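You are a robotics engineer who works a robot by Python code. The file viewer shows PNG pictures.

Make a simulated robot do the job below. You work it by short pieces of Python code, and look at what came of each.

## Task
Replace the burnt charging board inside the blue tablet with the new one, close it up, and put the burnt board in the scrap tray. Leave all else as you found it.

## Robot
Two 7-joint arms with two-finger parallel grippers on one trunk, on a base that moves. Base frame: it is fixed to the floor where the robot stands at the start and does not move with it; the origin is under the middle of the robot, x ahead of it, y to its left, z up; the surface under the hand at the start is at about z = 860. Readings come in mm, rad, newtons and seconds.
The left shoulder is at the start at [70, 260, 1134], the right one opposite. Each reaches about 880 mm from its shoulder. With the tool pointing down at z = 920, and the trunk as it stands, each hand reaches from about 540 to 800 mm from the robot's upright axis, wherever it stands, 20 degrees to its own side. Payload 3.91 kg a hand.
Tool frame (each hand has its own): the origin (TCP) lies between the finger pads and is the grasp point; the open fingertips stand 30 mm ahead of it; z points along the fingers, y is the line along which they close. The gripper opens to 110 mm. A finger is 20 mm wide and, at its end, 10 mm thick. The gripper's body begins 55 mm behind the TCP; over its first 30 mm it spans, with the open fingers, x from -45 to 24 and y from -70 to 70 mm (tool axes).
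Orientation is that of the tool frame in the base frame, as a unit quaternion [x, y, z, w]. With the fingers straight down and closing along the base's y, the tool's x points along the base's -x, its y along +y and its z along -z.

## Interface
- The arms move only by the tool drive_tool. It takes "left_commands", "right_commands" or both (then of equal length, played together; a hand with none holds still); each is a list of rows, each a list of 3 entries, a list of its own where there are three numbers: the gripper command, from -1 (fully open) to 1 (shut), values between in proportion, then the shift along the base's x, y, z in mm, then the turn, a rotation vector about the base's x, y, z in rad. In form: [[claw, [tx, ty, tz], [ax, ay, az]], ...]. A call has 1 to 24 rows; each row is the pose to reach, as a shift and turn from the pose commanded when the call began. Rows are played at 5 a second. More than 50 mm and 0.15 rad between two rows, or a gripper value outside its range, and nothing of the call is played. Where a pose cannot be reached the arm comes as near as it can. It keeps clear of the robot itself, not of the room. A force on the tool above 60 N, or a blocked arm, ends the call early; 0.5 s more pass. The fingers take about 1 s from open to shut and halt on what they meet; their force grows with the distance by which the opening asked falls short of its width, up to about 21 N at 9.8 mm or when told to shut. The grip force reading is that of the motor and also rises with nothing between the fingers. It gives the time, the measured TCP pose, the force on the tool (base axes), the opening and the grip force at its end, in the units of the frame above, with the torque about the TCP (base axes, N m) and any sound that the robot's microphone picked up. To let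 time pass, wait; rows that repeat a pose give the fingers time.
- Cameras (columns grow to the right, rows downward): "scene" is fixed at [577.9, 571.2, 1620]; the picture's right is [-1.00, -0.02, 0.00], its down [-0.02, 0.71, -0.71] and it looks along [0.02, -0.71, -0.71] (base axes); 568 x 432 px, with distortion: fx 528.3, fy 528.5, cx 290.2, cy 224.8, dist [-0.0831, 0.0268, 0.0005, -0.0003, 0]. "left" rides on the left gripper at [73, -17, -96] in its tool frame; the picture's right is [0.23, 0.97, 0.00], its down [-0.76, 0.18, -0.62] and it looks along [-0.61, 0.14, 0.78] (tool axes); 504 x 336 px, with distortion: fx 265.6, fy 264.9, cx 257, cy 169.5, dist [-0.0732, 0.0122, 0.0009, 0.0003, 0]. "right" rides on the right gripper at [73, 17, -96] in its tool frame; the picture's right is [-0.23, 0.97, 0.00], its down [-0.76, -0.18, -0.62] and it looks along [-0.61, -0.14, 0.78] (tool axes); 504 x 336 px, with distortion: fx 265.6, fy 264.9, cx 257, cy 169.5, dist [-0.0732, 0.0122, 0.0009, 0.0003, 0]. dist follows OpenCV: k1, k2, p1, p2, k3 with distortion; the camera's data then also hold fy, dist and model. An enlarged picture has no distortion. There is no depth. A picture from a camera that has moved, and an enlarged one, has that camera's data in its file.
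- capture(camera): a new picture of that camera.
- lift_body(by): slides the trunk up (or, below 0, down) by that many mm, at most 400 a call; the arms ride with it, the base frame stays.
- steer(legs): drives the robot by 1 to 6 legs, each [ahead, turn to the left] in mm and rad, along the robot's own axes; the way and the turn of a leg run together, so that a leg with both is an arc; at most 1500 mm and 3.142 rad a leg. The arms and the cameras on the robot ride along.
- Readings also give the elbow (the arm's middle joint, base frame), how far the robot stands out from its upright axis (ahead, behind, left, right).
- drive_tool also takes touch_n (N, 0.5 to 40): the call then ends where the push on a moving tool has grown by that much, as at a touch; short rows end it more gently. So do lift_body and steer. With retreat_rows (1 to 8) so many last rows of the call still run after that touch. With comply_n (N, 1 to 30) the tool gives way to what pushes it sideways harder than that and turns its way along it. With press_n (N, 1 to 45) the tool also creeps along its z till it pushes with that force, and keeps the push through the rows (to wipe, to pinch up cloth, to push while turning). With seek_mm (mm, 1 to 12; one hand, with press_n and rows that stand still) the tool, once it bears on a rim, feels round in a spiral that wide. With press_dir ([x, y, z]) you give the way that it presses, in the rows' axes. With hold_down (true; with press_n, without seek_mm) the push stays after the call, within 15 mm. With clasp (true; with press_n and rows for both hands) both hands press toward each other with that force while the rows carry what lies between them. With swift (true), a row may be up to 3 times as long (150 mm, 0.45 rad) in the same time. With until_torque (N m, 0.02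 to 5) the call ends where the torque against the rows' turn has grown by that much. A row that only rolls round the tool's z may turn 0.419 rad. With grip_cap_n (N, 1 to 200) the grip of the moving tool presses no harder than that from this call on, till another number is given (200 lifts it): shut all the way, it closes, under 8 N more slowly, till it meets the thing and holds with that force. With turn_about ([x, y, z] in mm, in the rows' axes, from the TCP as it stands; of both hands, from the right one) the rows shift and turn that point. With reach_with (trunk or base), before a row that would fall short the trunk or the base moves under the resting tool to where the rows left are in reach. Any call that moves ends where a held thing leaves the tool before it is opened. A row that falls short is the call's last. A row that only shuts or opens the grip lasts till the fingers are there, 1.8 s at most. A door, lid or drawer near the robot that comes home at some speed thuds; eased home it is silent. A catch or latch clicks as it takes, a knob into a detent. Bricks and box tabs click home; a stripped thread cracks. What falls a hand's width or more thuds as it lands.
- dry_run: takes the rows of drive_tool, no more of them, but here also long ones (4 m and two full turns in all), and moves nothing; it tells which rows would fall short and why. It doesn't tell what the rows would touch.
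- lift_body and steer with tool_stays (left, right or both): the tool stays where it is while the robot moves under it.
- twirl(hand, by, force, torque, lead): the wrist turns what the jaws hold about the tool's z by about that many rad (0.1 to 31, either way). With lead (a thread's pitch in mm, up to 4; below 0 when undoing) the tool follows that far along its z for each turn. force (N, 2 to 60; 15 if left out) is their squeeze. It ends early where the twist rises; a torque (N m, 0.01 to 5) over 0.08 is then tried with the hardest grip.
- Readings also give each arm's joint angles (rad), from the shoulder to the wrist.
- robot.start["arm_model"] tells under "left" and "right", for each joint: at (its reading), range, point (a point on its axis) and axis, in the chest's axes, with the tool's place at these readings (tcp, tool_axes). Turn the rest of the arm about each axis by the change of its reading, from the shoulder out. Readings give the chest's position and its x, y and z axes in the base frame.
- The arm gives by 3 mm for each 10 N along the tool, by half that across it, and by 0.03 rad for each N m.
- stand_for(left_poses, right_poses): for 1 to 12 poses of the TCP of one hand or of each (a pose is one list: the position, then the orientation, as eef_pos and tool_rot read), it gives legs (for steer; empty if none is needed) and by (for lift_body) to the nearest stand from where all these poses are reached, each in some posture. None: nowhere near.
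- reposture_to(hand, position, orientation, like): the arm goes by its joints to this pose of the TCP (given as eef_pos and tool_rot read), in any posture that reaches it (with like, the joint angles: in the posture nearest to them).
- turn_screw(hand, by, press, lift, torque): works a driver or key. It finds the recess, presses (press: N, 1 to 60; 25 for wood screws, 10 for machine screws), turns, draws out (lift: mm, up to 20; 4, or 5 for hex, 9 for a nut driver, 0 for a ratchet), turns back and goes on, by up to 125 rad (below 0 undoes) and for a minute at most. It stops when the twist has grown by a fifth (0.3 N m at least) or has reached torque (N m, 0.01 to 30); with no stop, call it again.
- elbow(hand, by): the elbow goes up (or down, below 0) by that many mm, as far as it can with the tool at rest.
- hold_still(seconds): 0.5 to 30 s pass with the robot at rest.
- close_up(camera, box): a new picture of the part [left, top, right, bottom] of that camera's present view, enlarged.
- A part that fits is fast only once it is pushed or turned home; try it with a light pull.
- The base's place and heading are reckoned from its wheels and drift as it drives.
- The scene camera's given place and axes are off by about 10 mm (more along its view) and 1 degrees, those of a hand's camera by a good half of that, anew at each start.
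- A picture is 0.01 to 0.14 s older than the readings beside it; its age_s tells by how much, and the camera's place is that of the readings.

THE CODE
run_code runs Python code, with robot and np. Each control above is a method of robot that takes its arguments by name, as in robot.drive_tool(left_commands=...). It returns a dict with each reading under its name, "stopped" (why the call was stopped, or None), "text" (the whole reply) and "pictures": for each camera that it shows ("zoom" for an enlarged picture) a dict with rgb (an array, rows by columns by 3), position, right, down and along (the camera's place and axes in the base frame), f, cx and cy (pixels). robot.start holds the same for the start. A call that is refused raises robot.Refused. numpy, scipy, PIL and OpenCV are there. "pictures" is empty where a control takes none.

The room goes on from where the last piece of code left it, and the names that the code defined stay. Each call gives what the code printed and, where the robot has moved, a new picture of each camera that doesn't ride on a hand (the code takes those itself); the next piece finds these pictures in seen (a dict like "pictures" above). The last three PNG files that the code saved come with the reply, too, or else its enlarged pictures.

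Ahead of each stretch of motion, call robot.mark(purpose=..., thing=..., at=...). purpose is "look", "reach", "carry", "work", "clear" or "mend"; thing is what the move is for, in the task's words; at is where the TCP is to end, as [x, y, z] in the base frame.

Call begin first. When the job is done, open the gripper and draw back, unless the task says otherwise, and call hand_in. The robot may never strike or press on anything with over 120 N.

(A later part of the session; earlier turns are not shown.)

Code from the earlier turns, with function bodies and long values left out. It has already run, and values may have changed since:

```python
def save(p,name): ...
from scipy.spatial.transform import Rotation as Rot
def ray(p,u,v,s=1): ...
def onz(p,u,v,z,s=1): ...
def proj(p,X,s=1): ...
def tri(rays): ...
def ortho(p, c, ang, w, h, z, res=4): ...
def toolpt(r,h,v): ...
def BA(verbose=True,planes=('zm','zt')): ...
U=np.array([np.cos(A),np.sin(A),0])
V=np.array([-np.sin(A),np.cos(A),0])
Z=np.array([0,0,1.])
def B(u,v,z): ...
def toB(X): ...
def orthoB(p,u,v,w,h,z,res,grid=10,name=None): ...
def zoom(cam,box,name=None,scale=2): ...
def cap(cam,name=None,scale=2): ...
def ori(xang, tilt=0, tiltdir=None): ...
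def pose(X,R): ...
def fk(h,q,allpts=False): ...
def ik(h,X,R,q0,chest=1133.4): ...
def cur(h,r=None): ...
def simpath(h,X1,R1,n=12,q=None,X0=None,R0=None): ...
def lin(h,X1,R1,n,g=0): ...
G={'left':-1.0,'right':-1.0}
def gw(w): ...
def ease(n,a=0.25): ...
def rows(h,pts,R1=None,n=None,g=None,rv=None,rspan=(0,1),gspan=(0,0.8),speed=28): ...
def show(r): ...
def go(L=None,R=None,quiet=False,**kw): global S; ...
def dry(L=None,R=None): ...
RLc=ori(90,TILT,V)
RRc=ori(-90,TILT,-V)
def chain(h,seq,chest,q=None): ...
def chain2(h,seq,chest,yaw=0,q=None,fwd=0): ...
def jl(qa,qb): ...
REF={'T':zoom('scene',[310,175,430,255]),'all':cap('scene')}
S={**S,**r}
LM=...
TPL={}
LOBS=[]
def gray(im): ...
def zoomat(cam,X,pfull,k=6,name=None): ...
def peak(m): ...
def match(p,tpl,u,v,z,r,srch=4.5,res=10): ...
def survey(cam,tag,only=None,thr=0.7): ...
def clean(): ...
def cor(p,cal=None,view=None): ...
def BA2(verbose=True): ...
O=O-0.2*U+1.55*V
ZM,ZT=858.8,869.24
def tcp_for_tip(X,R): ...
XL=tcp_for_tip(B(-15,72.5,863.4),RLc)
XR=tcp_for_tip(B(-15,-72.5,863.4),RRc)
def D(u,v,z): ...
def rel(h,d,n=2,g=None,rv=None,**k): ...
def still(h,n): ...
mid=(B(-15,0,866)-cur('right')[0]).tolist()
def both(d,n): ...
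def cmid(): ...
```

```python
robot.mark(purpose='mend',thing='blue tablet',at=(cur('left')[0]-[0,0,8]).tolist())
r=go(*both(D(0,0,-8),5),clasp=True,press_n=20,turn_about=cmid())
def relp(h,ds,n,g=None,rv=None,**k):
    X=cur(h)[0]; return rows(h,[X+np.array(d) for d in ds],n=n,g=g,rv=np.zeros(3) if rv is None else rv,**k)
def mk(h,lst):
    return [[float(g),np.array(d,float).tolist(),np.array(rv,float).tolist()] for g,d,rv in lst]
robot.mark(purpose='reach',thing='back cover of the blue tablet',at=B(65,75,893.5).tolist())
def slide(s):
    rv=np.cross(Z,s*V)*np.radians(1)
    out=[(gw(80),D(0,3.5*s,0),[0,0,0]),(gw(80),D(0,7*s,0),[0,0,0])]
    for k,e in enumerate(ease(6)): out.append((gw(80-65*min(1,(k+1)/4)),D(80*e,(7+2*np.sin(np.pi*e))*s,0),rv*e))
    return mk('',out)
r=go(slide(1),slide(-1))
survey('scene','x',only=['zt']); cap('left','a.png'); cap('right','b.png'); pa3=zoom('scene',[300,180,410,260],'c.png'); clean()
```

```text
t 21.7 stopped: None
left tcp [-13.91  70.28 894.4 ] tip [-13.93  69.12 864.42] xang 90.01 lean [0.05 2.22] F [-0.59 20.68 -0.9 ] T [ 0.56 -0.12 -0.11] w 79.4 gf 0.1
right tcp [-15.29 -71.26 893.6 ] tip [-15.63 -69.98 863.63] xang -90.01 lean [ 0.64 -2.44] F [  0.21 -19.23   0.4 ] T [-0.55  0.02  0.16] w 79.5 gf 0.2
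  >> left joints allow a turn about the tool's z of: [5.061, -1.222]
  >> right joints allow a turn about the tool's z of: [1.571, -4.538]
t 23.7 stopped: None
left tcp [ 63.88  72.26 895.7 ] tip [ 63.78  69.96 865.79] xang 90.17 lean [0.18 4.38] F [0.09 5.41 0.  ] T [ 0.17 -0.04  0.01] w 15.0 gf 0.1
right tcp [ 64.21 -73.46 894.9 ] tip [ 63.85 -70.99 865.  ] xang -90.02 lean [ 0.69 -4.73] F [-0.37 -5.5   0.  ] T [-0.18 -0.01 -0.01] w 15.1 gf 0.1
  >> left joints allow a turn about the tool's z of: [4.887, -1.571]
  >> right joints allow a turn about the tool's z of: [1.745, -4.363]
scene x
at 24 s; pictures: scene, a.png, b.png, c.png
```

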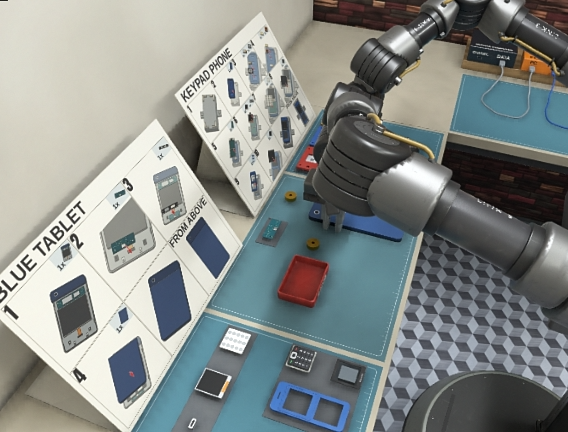

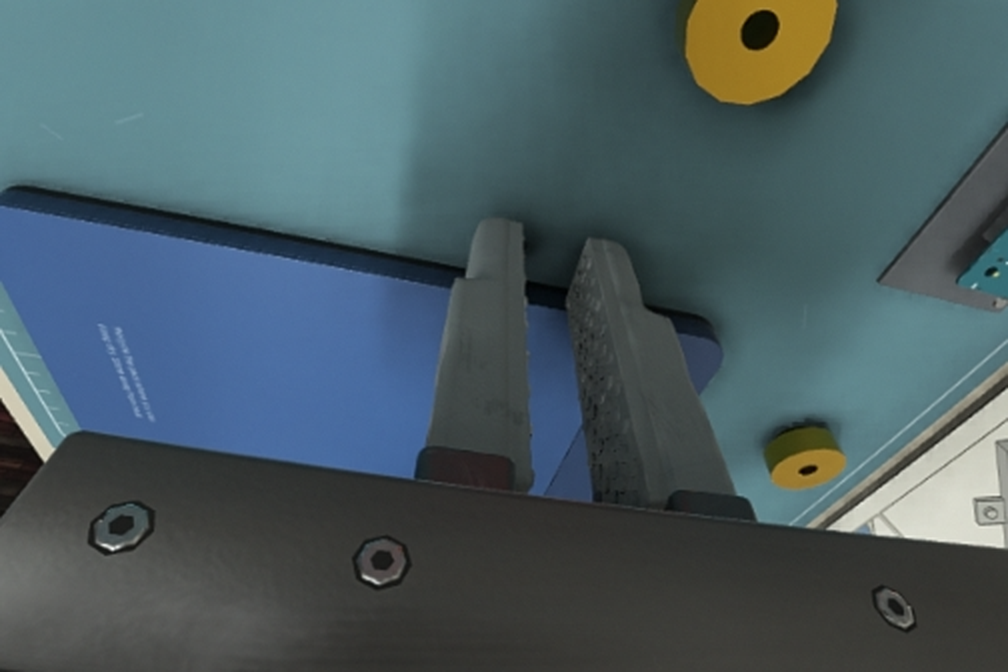

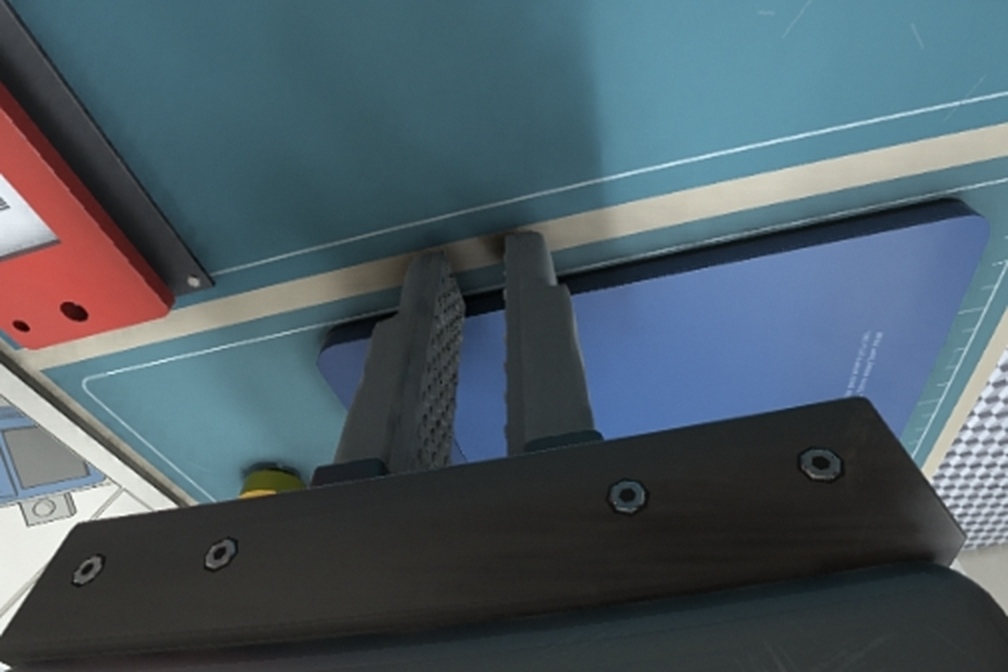

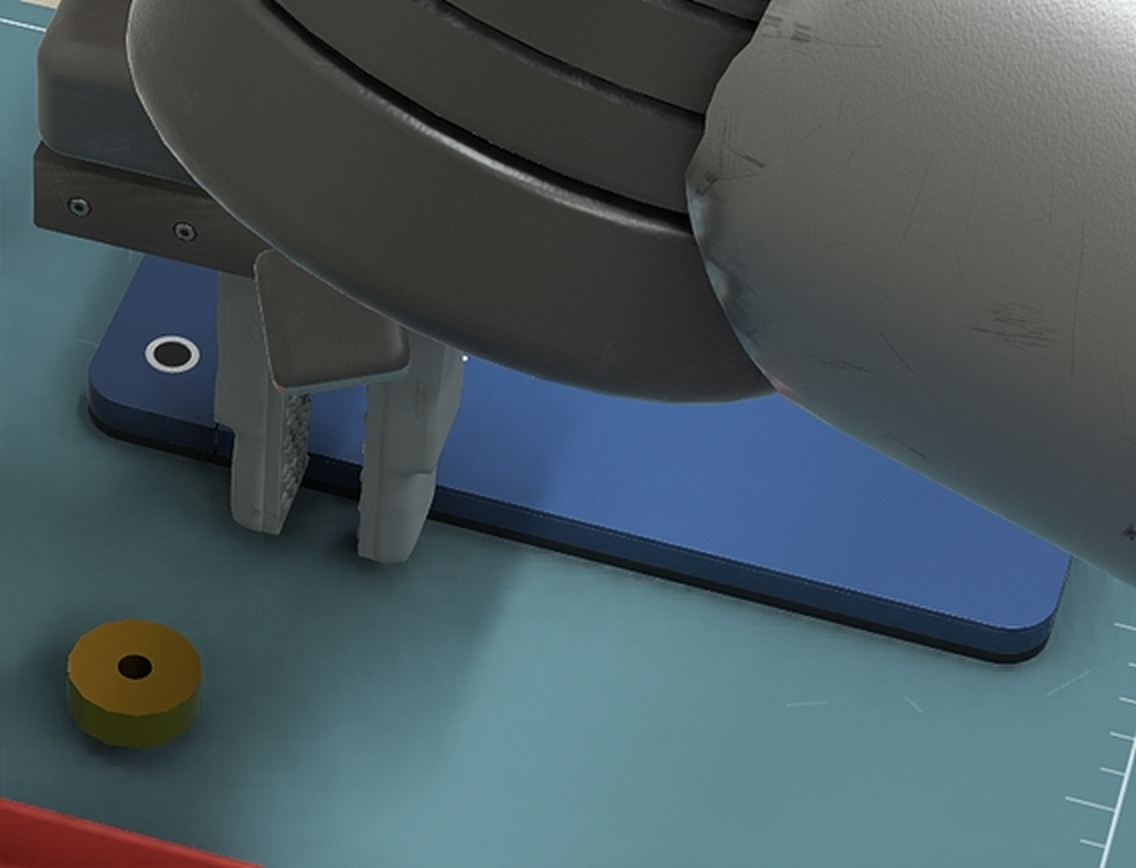

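```python
LOBS[:]=[o for o in LOBS if o[1]!='x']
def find(cam,n,u,v,z=None,srch=8):
    z=ZT if z is None else z
    p=zoomat(cam,B(u,v,z),cap(cam),6 if cam=='scene' else 4)
    if p is None: return None
    m,du,dv=match(p,TPL[n],u,v,z,LM[n][2],srch); return np.array([m,u+du-LM[n][0][0],v+dv-LM[n][0][1]])
print(find('scene','cam',105,42),find('left','txtL',-53,17),find('left','txtR',-53,-17),find('right','txtR',-53,-17))
orthoB(pa3,20,20,130,230,ZT,4.5,10,'a.png'); clean()
```

```text
[ 0.99 23.33  0.24] [ 0.85 23.03 -1.67] [ 0.85 22.75 -1.58] [ 0.8  23.84  0.36]
at 24 s; pictures: a.png
```

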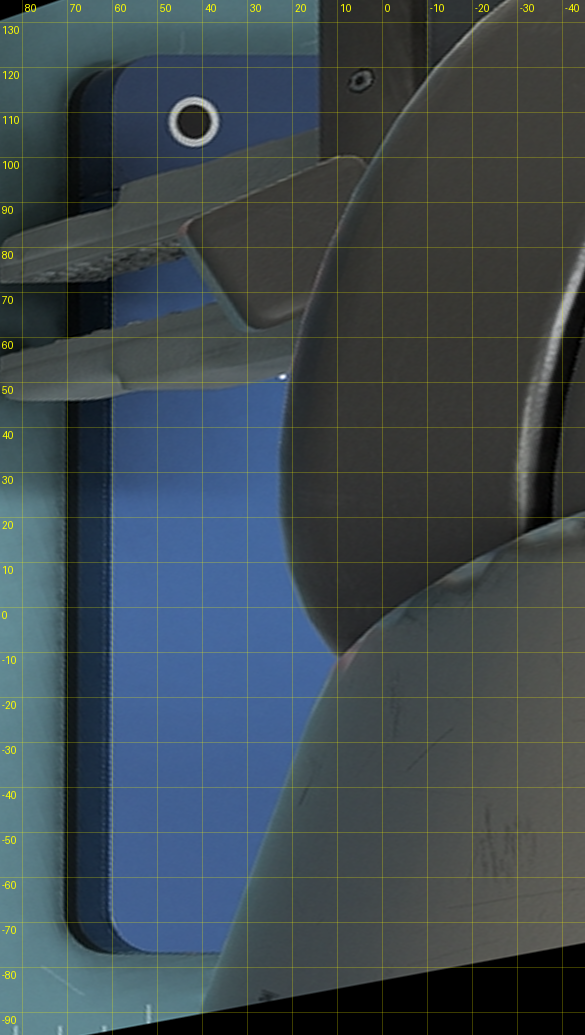

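```python
TU=23.2
robot.mark(purpose='mend',thing='back cover of the blue tablet',at=B(88,73,894.4).tolist())
def slide(s,dz):
    g=gw(15)
    return mk('',[(g,D(0,3*s,0),[0,0,0]),(g,D(0,6*s,0),[0,0,0]),(g,D(4,7*s,dz/2),[0,0,0]),(g,D(14,7*s,dz),[0,0,0]),(g,D(22,6.5*s,dz),[0,0,0]),(g,D(24,5*s,dz),[0,0,0]),(g,D(24,3.2*s,dz),[0,0,0])])
r=go(slide(1,-1.0),slide(-1,-0.6))
print(find('scene','cam',108,42),find('left','txtL',-50,17),find('right','txtR',-50,-17))
zoom('left',[220,100,340,180],'a.png'); zoom('right',[180,105,300,185],'b.png'); pa3=zoom('scene',[280,180,375,252],'c.png'); clean()
```

```text
t 25.4 stopped: None
left tcp [ 89.18  72.28 894.7 ] tip [ 89.09  69.69 864.81] xang 90.01 lean [0.18 4.95] F [-0.41 -0.03 -0.4 ] T [ 0.   -0.01  0.02] w 15.0 gf 0.0
right tcp [ 88.05 -73.19 894.2 ] tip [ 87.83 -70.52 864.32] xang -90.01 lean [ 0.42 -5.1 ] F [0.63 0.95 0.2 ] T [ 0.03 -0.01  0.  ] w 15.1 gf 0.0
  >> left joints allow a turn about the tool's z of: [4.712, -1.571]
  >> right joints allow a turn about the tool's z of: [1.92, -4.363]
[ 0.31 25.92  1.4 ] [ 0.8  24.44 -0.52] [ 0.81 23.74  0.83]
at 25 s; pictures: scene, a.png, b.png, c.png
```

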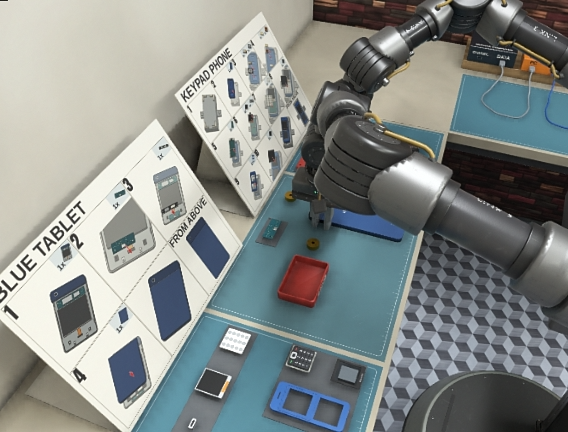

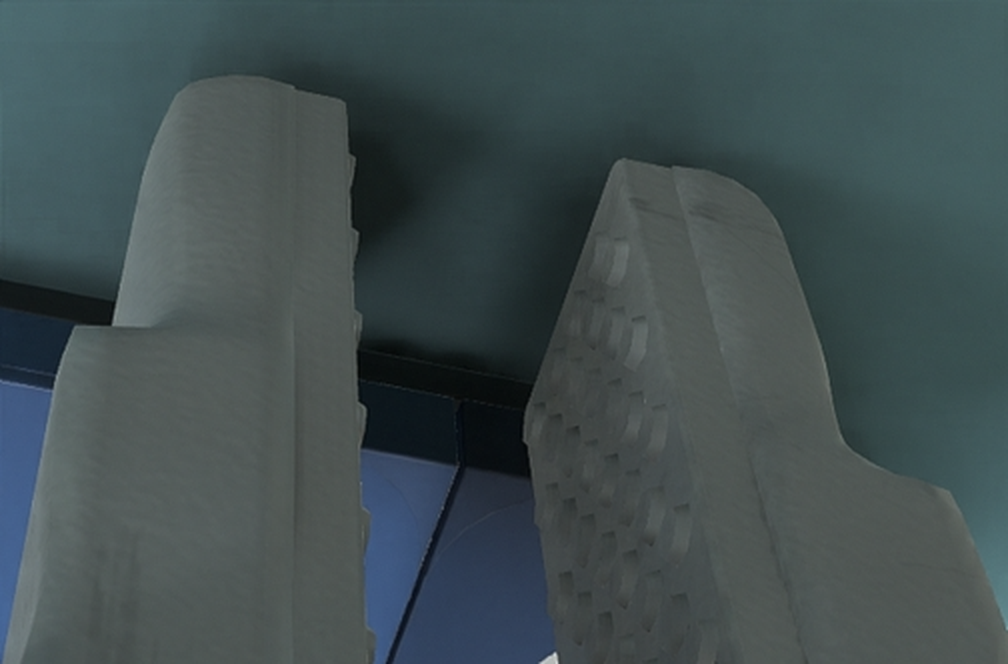

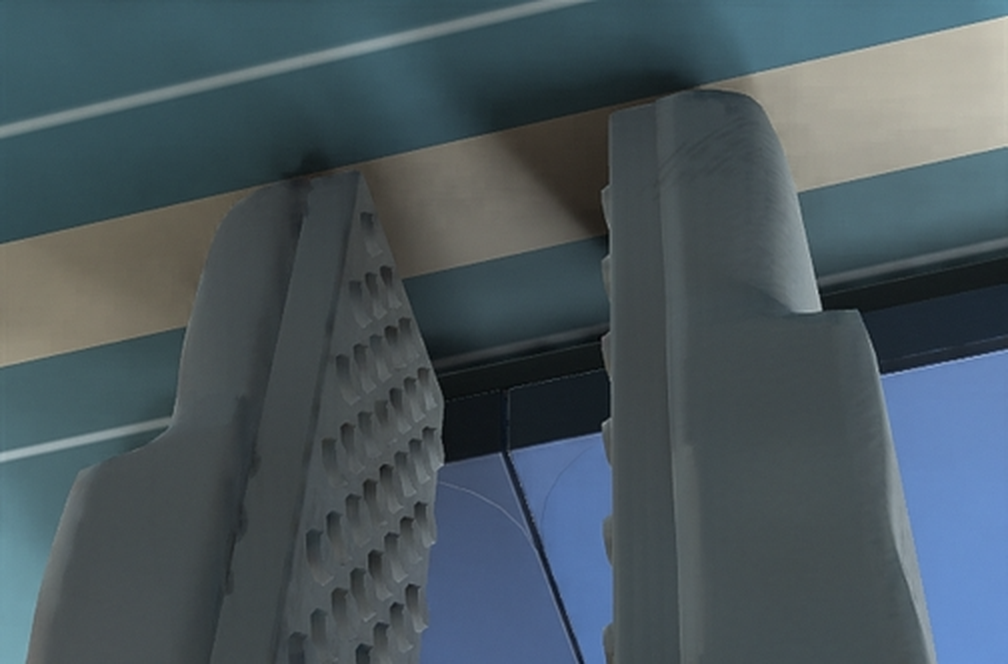

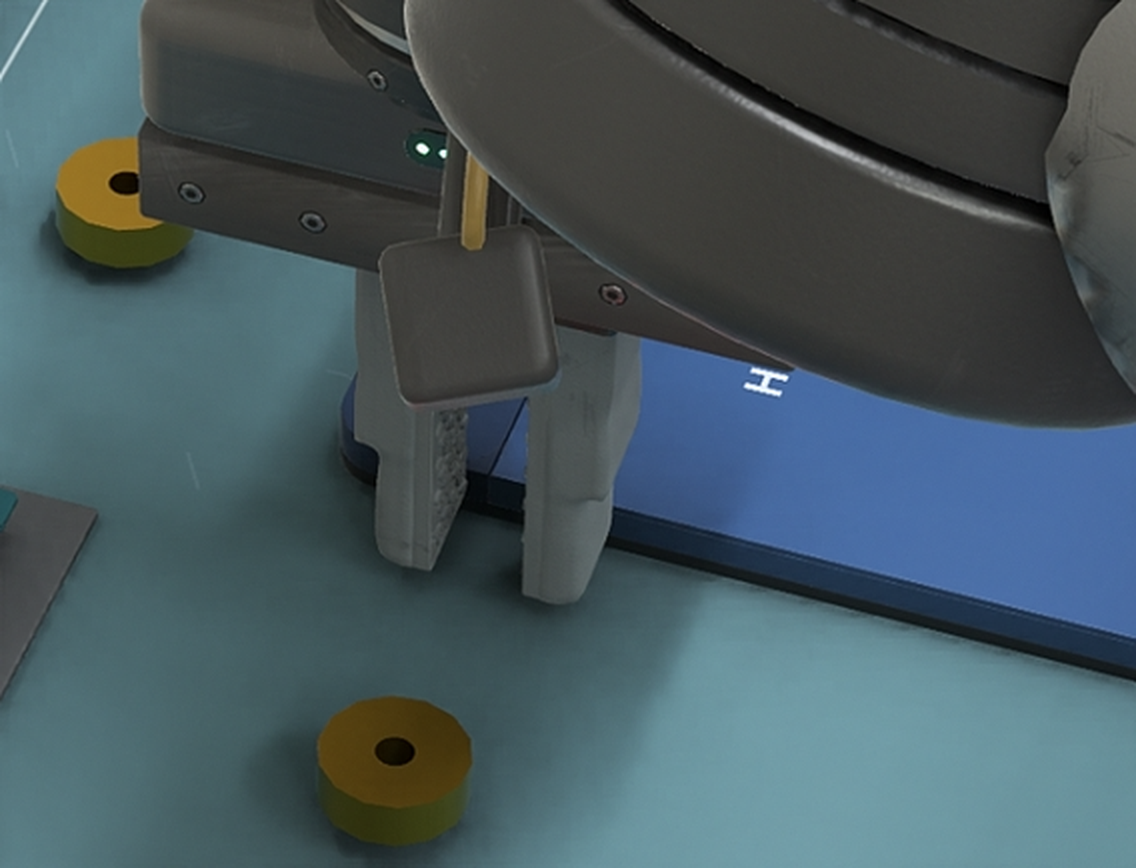

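```python
robot.mark(purpose='work',thing='back cover of the blue tablet',at=B(95,72,896).tolist())
XL,XR=cur('left')[0],cur('right')[0]
piv=((XL+XR)/2+D(12,0,-29)-XR).tolist()
g=gw(15)
rw=mk('',[(g,D(0,0,0),[0,0,0])]*4+[(g,D(0,0,-1.0*min(1,2*e)),V*0.2*e) for e in ease(8)])
r=go(rw,rw,clasp=True,press_n=25,turn_about=piv)
zoom('left',[180,80,380,210],'a.png'); zoom('right',[150,85,350,215],'b.png'); pa3=zoom('scene',[300,180,410,260],'c.png'); clean()
```

```text
t 28.2 stopped: None
left tcp [ 97.05  70.48 894.5 ] tip [ 91.01  68.76 865.16] xang 91.30 lean [11.54  3.29] F [-0.59 23.53  0.8 ] T [ 0.64  0.   -0.16] w 15.8 gf 1.8
right tcp [ 93.93 -71.54 894.  ] tip [ 87.87 -69.82 864.67] xang -91.31 lean [11.59 -3.27] F [  0.31 -23.94  -0.2 ] T [-0.67 -0.04  0.12] w 15.1 gf 0.2
  >> left joints allow a turn about the tool's z of: [4.712, -1.92]
  >> right joints allow a turn about the tool's z of: [2.094, -4.363]
  >> heard: pop
at 28 s; pictures: scene, a.png, b.png, c.png
```

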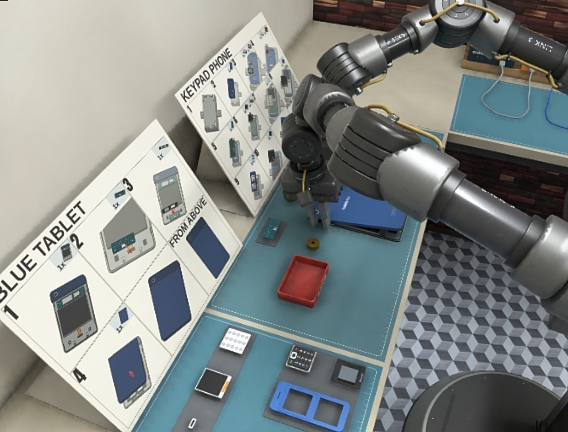

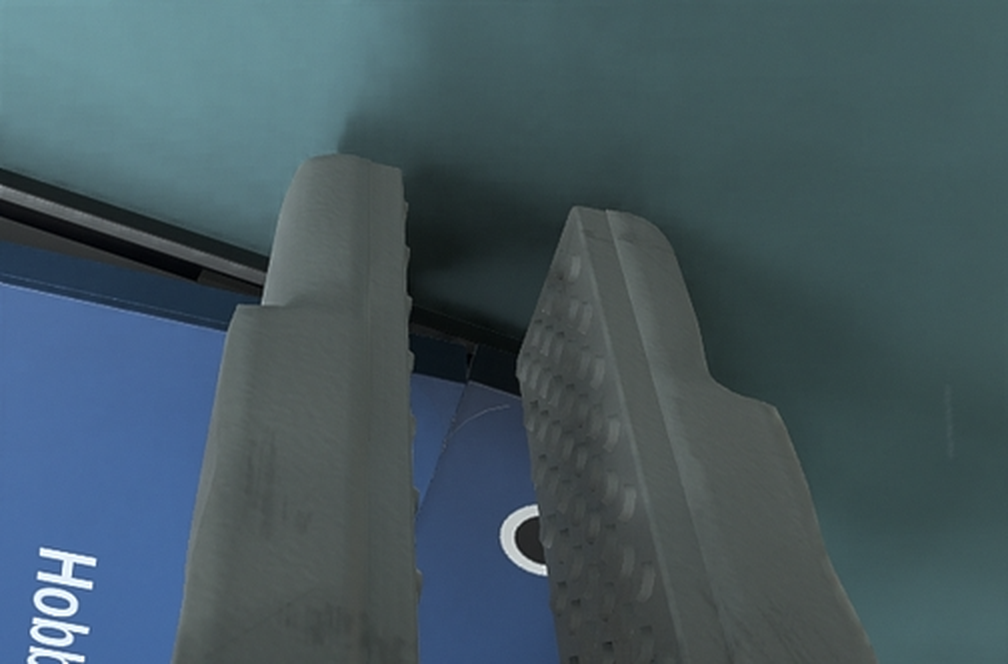

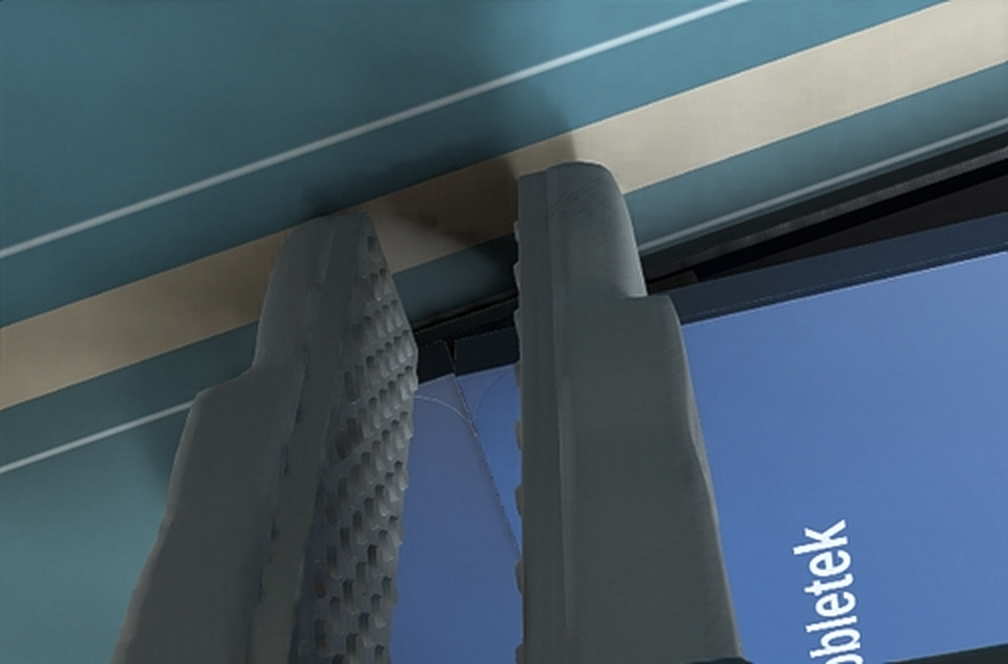

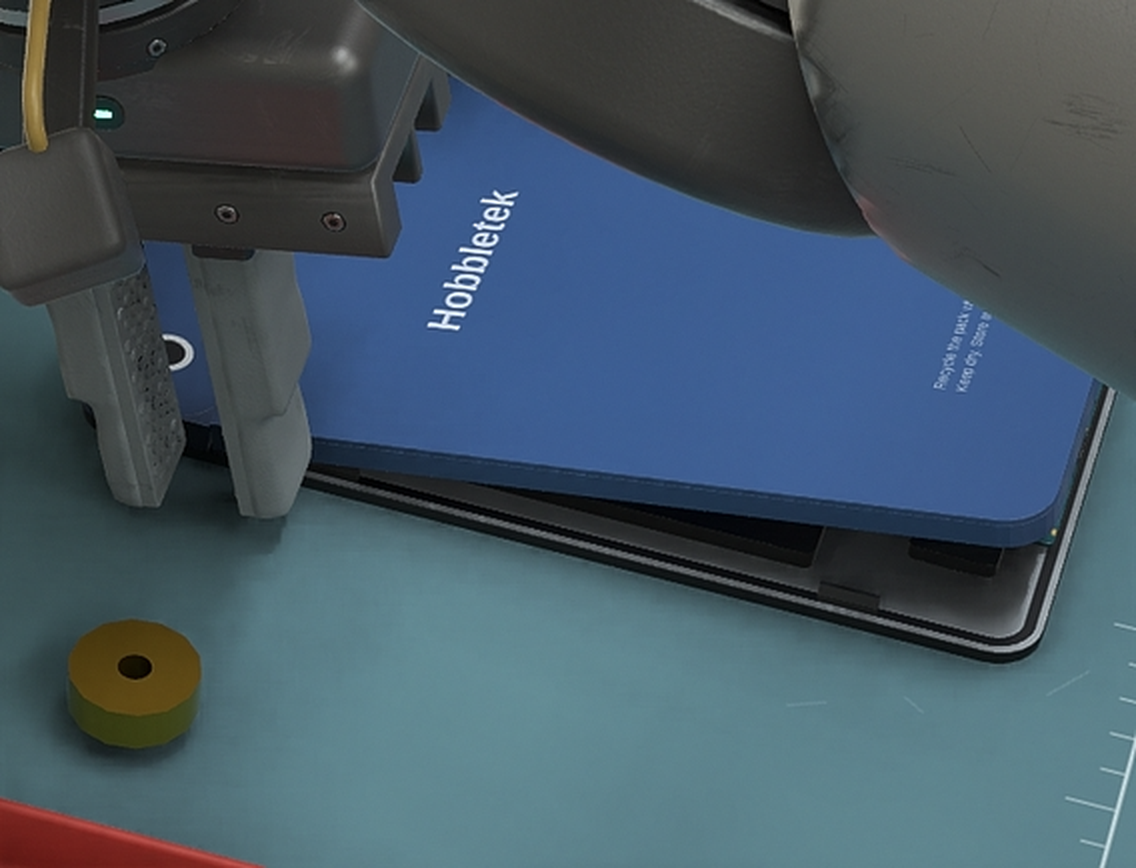

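```python
robot.mark(purpose='work',thing='back cover of the blue tablet',at=B(91,71,894.5).tolist())
XL,XR=cur('left')[0],cur('right')[0]
piv=(B(101,0,864)-XR).tolist()
rw=mk('',[(g,D(0,0,0.5*e),-V*0.135*e) for e in ease(5)])
r=go(rw,rw,clasp=True,press_n=20,turn_about=piv)
zoom('scene',[300,180,410,260],'a.png')
robot.mark(purpose='reach',thing='back cover of the blue tablet',at=B(8,75,895).tolist())
def slide(h,s,Rg):
    X=toB(cur(h)[0]); du=8.3-X[0]; dz=895.0-X[2]
    rv=(Rot.from_rotvec(np.cross(Z,s*V)*np.radians(-1))*Rot.from_rotvec(-V*0.065)).as_rotvec()
    out=[(g,D(0,4*s,0),[0,0,0]),(g,D(0,9*s,0),[0,0,0]),(g,D(0,14*s,0),[0,0,0])]
    for k,e in enumerate(ease(7)): out.append((gw(15+65*min(1,(k+1)/5)),D(du*e,(14-2*e+3*np.sin(np.pi*e))*s,dz*e+3*np.sin(np.pi*e)),rv*min(1,2*e)))
    return mk('',out)
r=go(slide('left',1,RLc),slide('right',-1,RRc))
cap('left','b.png'); pa3=zoom('scene',[300,180,410,260],'c.png'); clean()
```

```text
t 29.5 stopped: None
left tcp [ 91.08  71.02 894.6 ] tip [ 89.01  69.25 864.72] xang 90.76 lean [3.95 3.38] F [ 0.61 19.92  0.5 ] T [ 0.57 -0.03  0.02] w 15.2 gf 0.2
right tcp [ 90.71 -71.67 894.4 ] tip [ 88.53 -69.78 864.54] xang -90.79 lean [ 4.17 -3.61] F [ -0.61 -19.92   1.5 ] T [-0.57  0.02  0.02] w 15.1 gf 0.1
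  >> left joints allow a turn about the tool's z of: [4.712, -1.745]
  >> right joints allow a turn about the tool's z of: [1.92, -4.363]
t 31.9 stopped: None
left tcp [  8.51  74.19 895.8 ] tip [  8.36  71.94 865.89] xang 90.18 lean [0.28 4.31] F [-0.51  0.25 -0.6 ] T [ 0.    0.   -0.01] w 80.0 gf 0.1
right tcp [  8.75 -75.98 895.3 ] tip [  8.48 -73.79 865.38] xang -90.11 lean [ 0.51 -4.18] F [ 0.6  -0.22 -1.2 ] T [-0.01 -0.04  0.01] w 79.9 gf 0.2
  >> left joints allow a turn about the tool's z of: [4.887, -1.222]
  >> right joints allow a turn about the tool's z of: [1.571, -4.538]
at 32 s; pictures: scene, a.png, b.png, c.png
```

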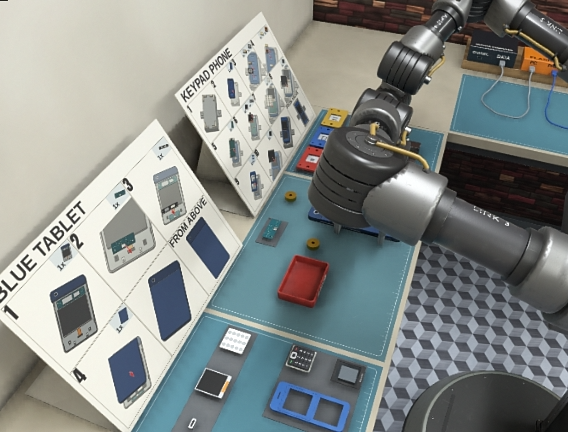

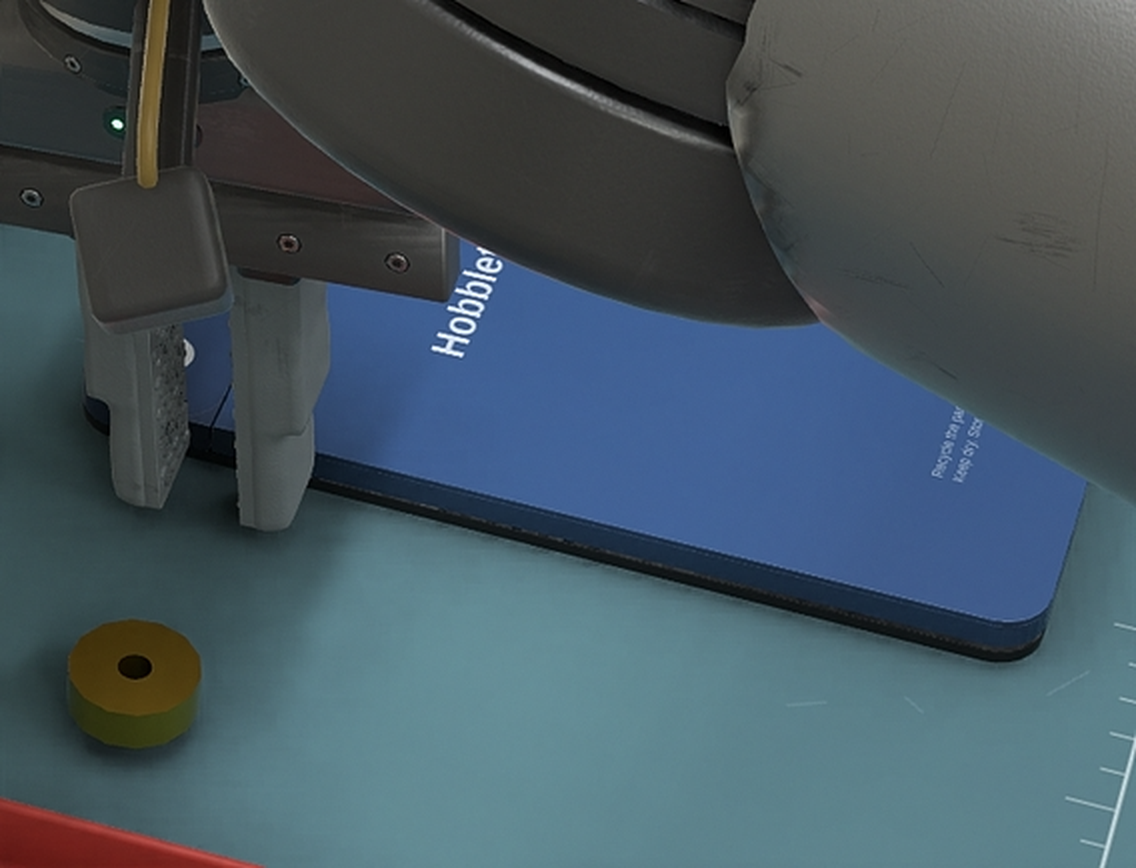

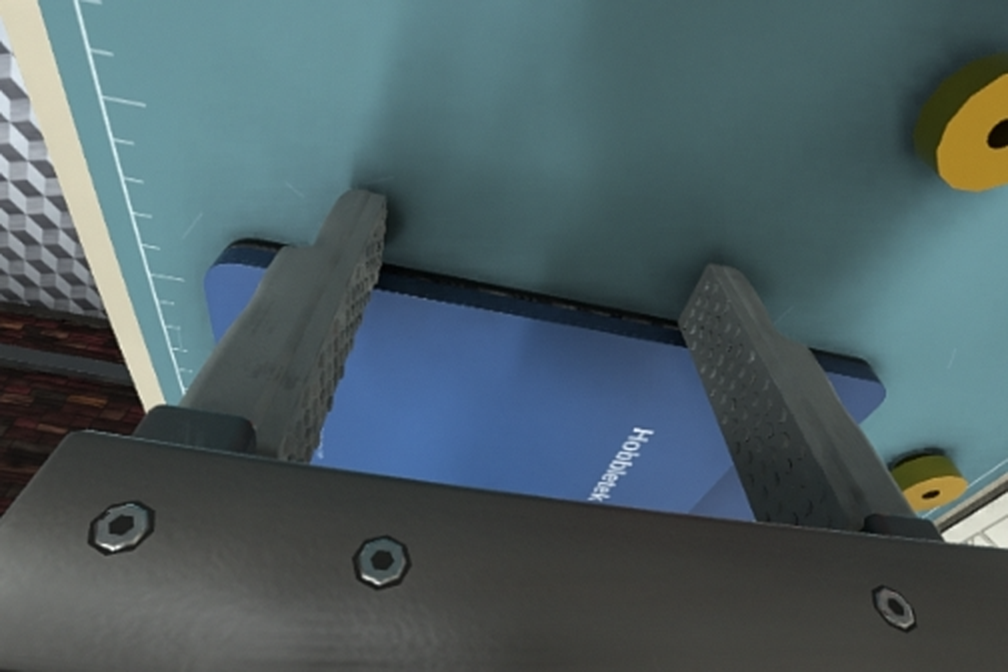

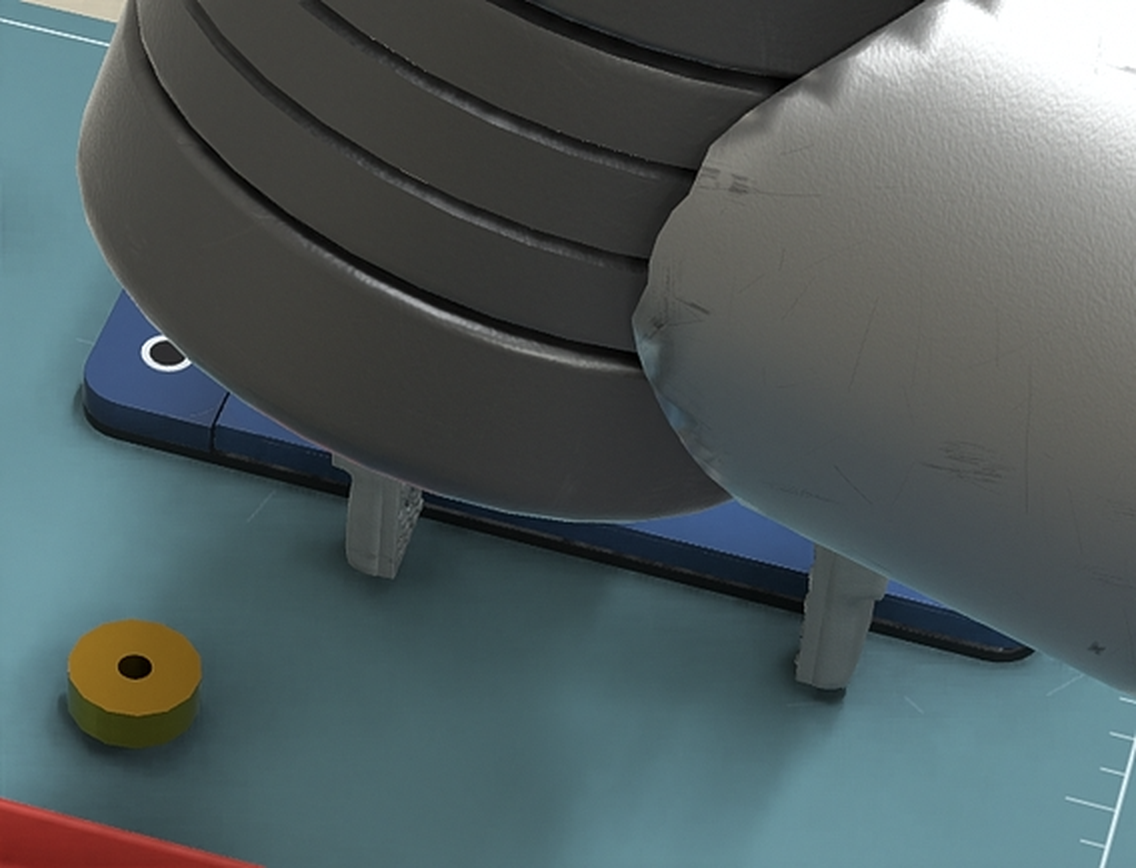

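```python
robot.mark(purpose='reach',thing='back cover of the blue tablet',at=B(8,71,896.3).tolist())
go(rel('left',D(0,-2.6,0.6),1),rel('right',D(0,3.4,1.0),1),quiet=True)
r=go(still('left',4),still('right',4),clasp=True,press_n=12,turn_about=cmid())
SCL2=dict(S); REF['l_clasp2']=cap('left'); REF['r_clasp2']=cap('right')
LB=([40,80,200,190],[200,110,360,220],[340,130,500,240]); RB=([10,140,170,250],[160,120,320,230],[310,80,470,190])
REF['l_cz2']=[zoom('left',b) for b in LB]; REF['r_cz2']=[zoom('right',b) for b in RB]
robot.mark(purpose='carry',thing='back cover of the blue tablet',at=B(-52,246,891).tolist())
r=go(*both(D(0,0,20),5),clasp=True,press_n=12,turn_about=cmid())
cap('left','a.png'); cap('right','b.png'); pa3=zoom('scene',[300,180,410,260],'c.png'); clean()
```

```text
t 33.5 stopped: None
left tcp [  8.83  71.03 894.2 ] tip [  8.64  69.54 864.24] xang 90.01 lean [0.36 2.85] F [ 0.11 12.59 -0.7 ] T [ 0.34 -0.01 -0.17] w 79.9 gf 0.2
right tcp [  6.66 -71.62 895.5 ] tip [  6.33 -69.91 865.55] xang -90.01 lean [ 0.61 -3.27] F [ -0.87 -11.26   0.3 ] T [-0.36 -0.03  0.18] w 80.0 gf 0.4
  >> left_mean force: [3.0, 8.49, -0.09]
  >> right_mean force: [-3.06, -8.74, -0.12]
  >> left joints allow a turn about the tool's z of: [5.061, -1.222]
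  >> right joints allow a turn about the tool's z of: [1.571, -4.538]
t 34.9 stopped: None
left tcp [  8.7   72.04 913.3 ] tip [  8.51  70.55 883.34] xang 90.11 lean [0.35 2.85] F [-0.87 13.    0.3 ] T [ 0.35  0.   -0.1 ] w 79.9 gf 0.1
right tcp [  8.11 -72.5  913.6 ] tip [  7.79 -70.79 883.65] xang -90.01 lean [ 0.61 -3.27] F [ -0.43 -11.32   0.  ] T [-0.38  0.02  0.23] w 80.0 gf 0.3
  >> left joints allow a turn about the tool's z of: [5.061, -1.222]
  >> right joints allow a turn about the tool's z of: [1.571, -4.538]
at 35 s; pictures: scene, a.png, b.png, c.png
```

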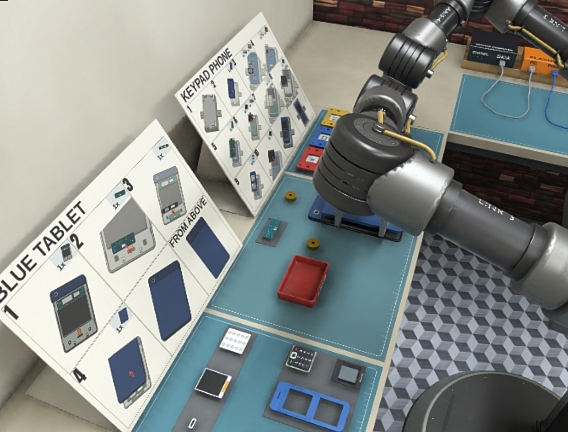

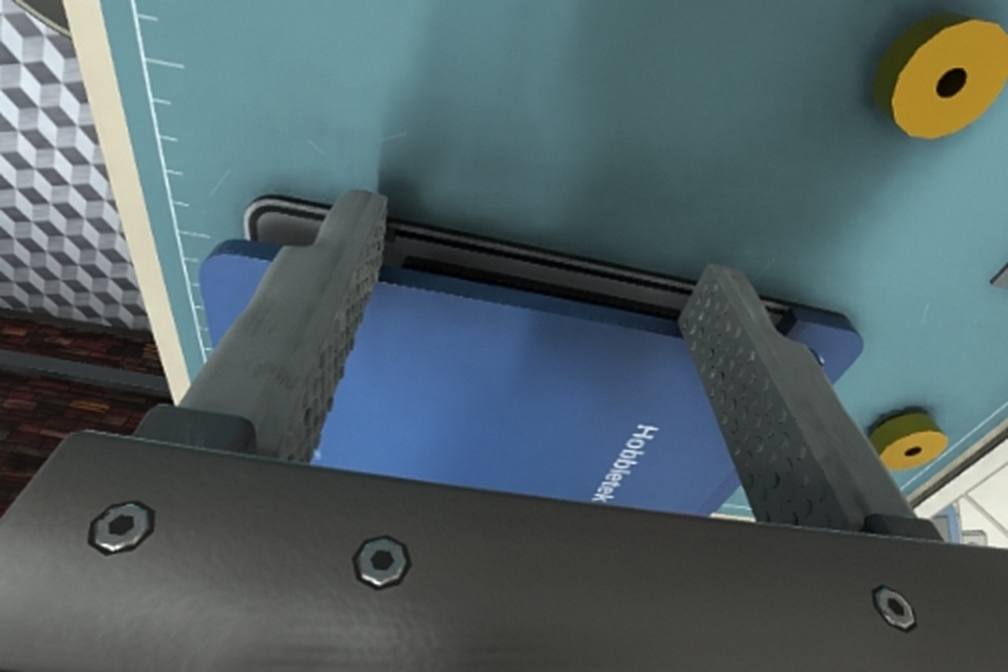

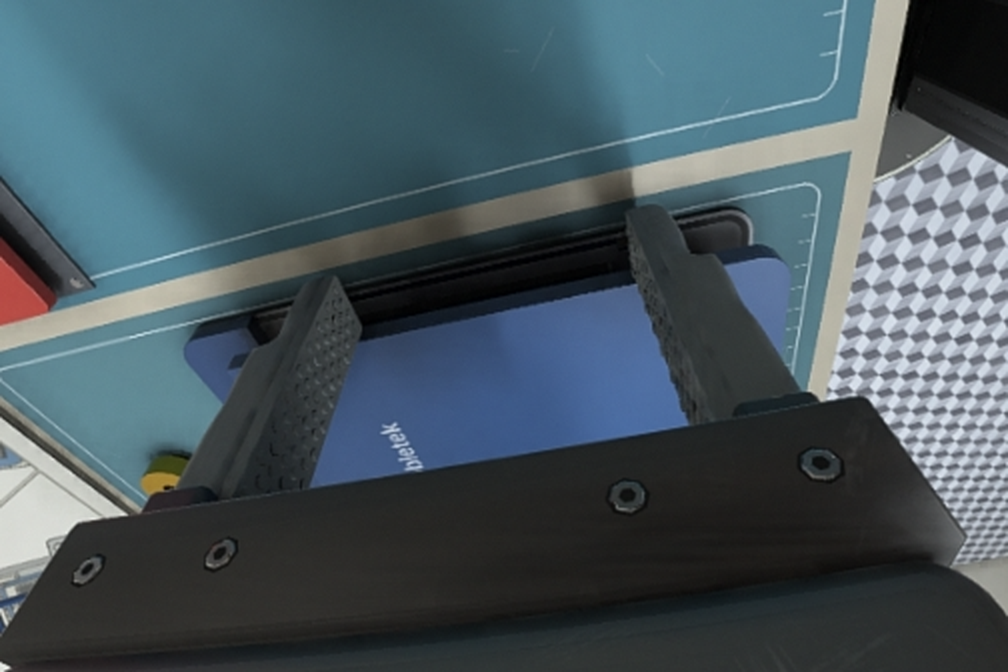

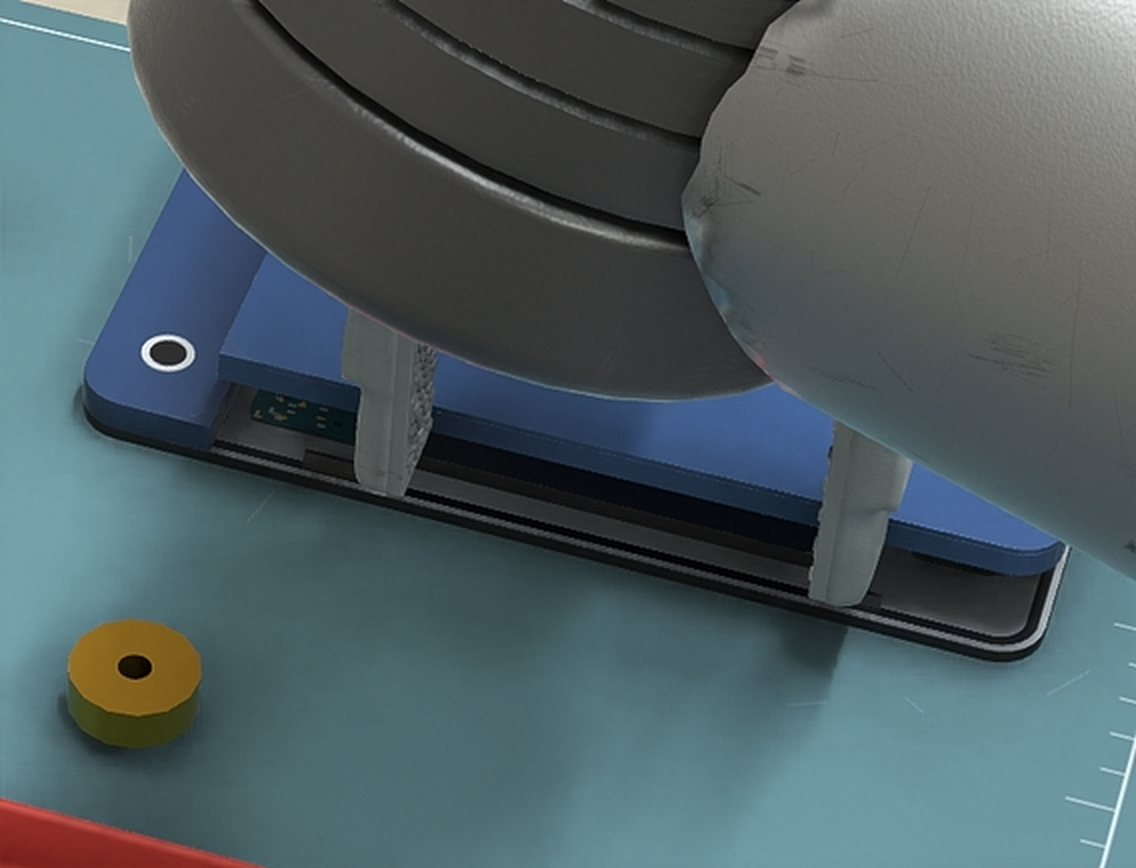

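```python
ds=[D(-35,70,8),D(-60,205,4),D(-61,235,-23.6)]
L=relp('left',ds,12); R=relp('right',ds,12)
t=robot.dry_run(left_commands=L,right_commands=R)['text']; print(t)
if 'every row' in t:
    r=go(L,R,clasp=True,press_n=12,turn_about=cmid())
    SPARK=dict(S)
    cap('left','a.png'); cap('right','b.png'); pa3=zoom('scene',[300,175,420,260],'c.png'); clean()
```

```text
every row is in reach
t 37.8 stopped: None
left tcp [-53.65 289.71 891.3 ] tip [-53.79 287.67 861.37] xang 90.11 lean [0.26 3.9 ] F [-0.22  0.35 -0.7 ] T [-0.05 -0.01  0.03] w 80.0 gf 0.1
right tcp [-53.7  181.08 892.4 ] tip [-53.96 183.19 862.48] xang -90.27 lean [ 0.48 -4.02] F [ 0.44  0.25 -0.5 ] T [0.01 0.03 0.01] w 79.9 gf 0.1
  >> left joints allow a turn about the tool's z of: [4.712, -1.222]
  >> right joints allow a turn about the tool's z of: [1.222, -1.745]
at 38 s; pictures: scene, a.png, b.png, c.png
```

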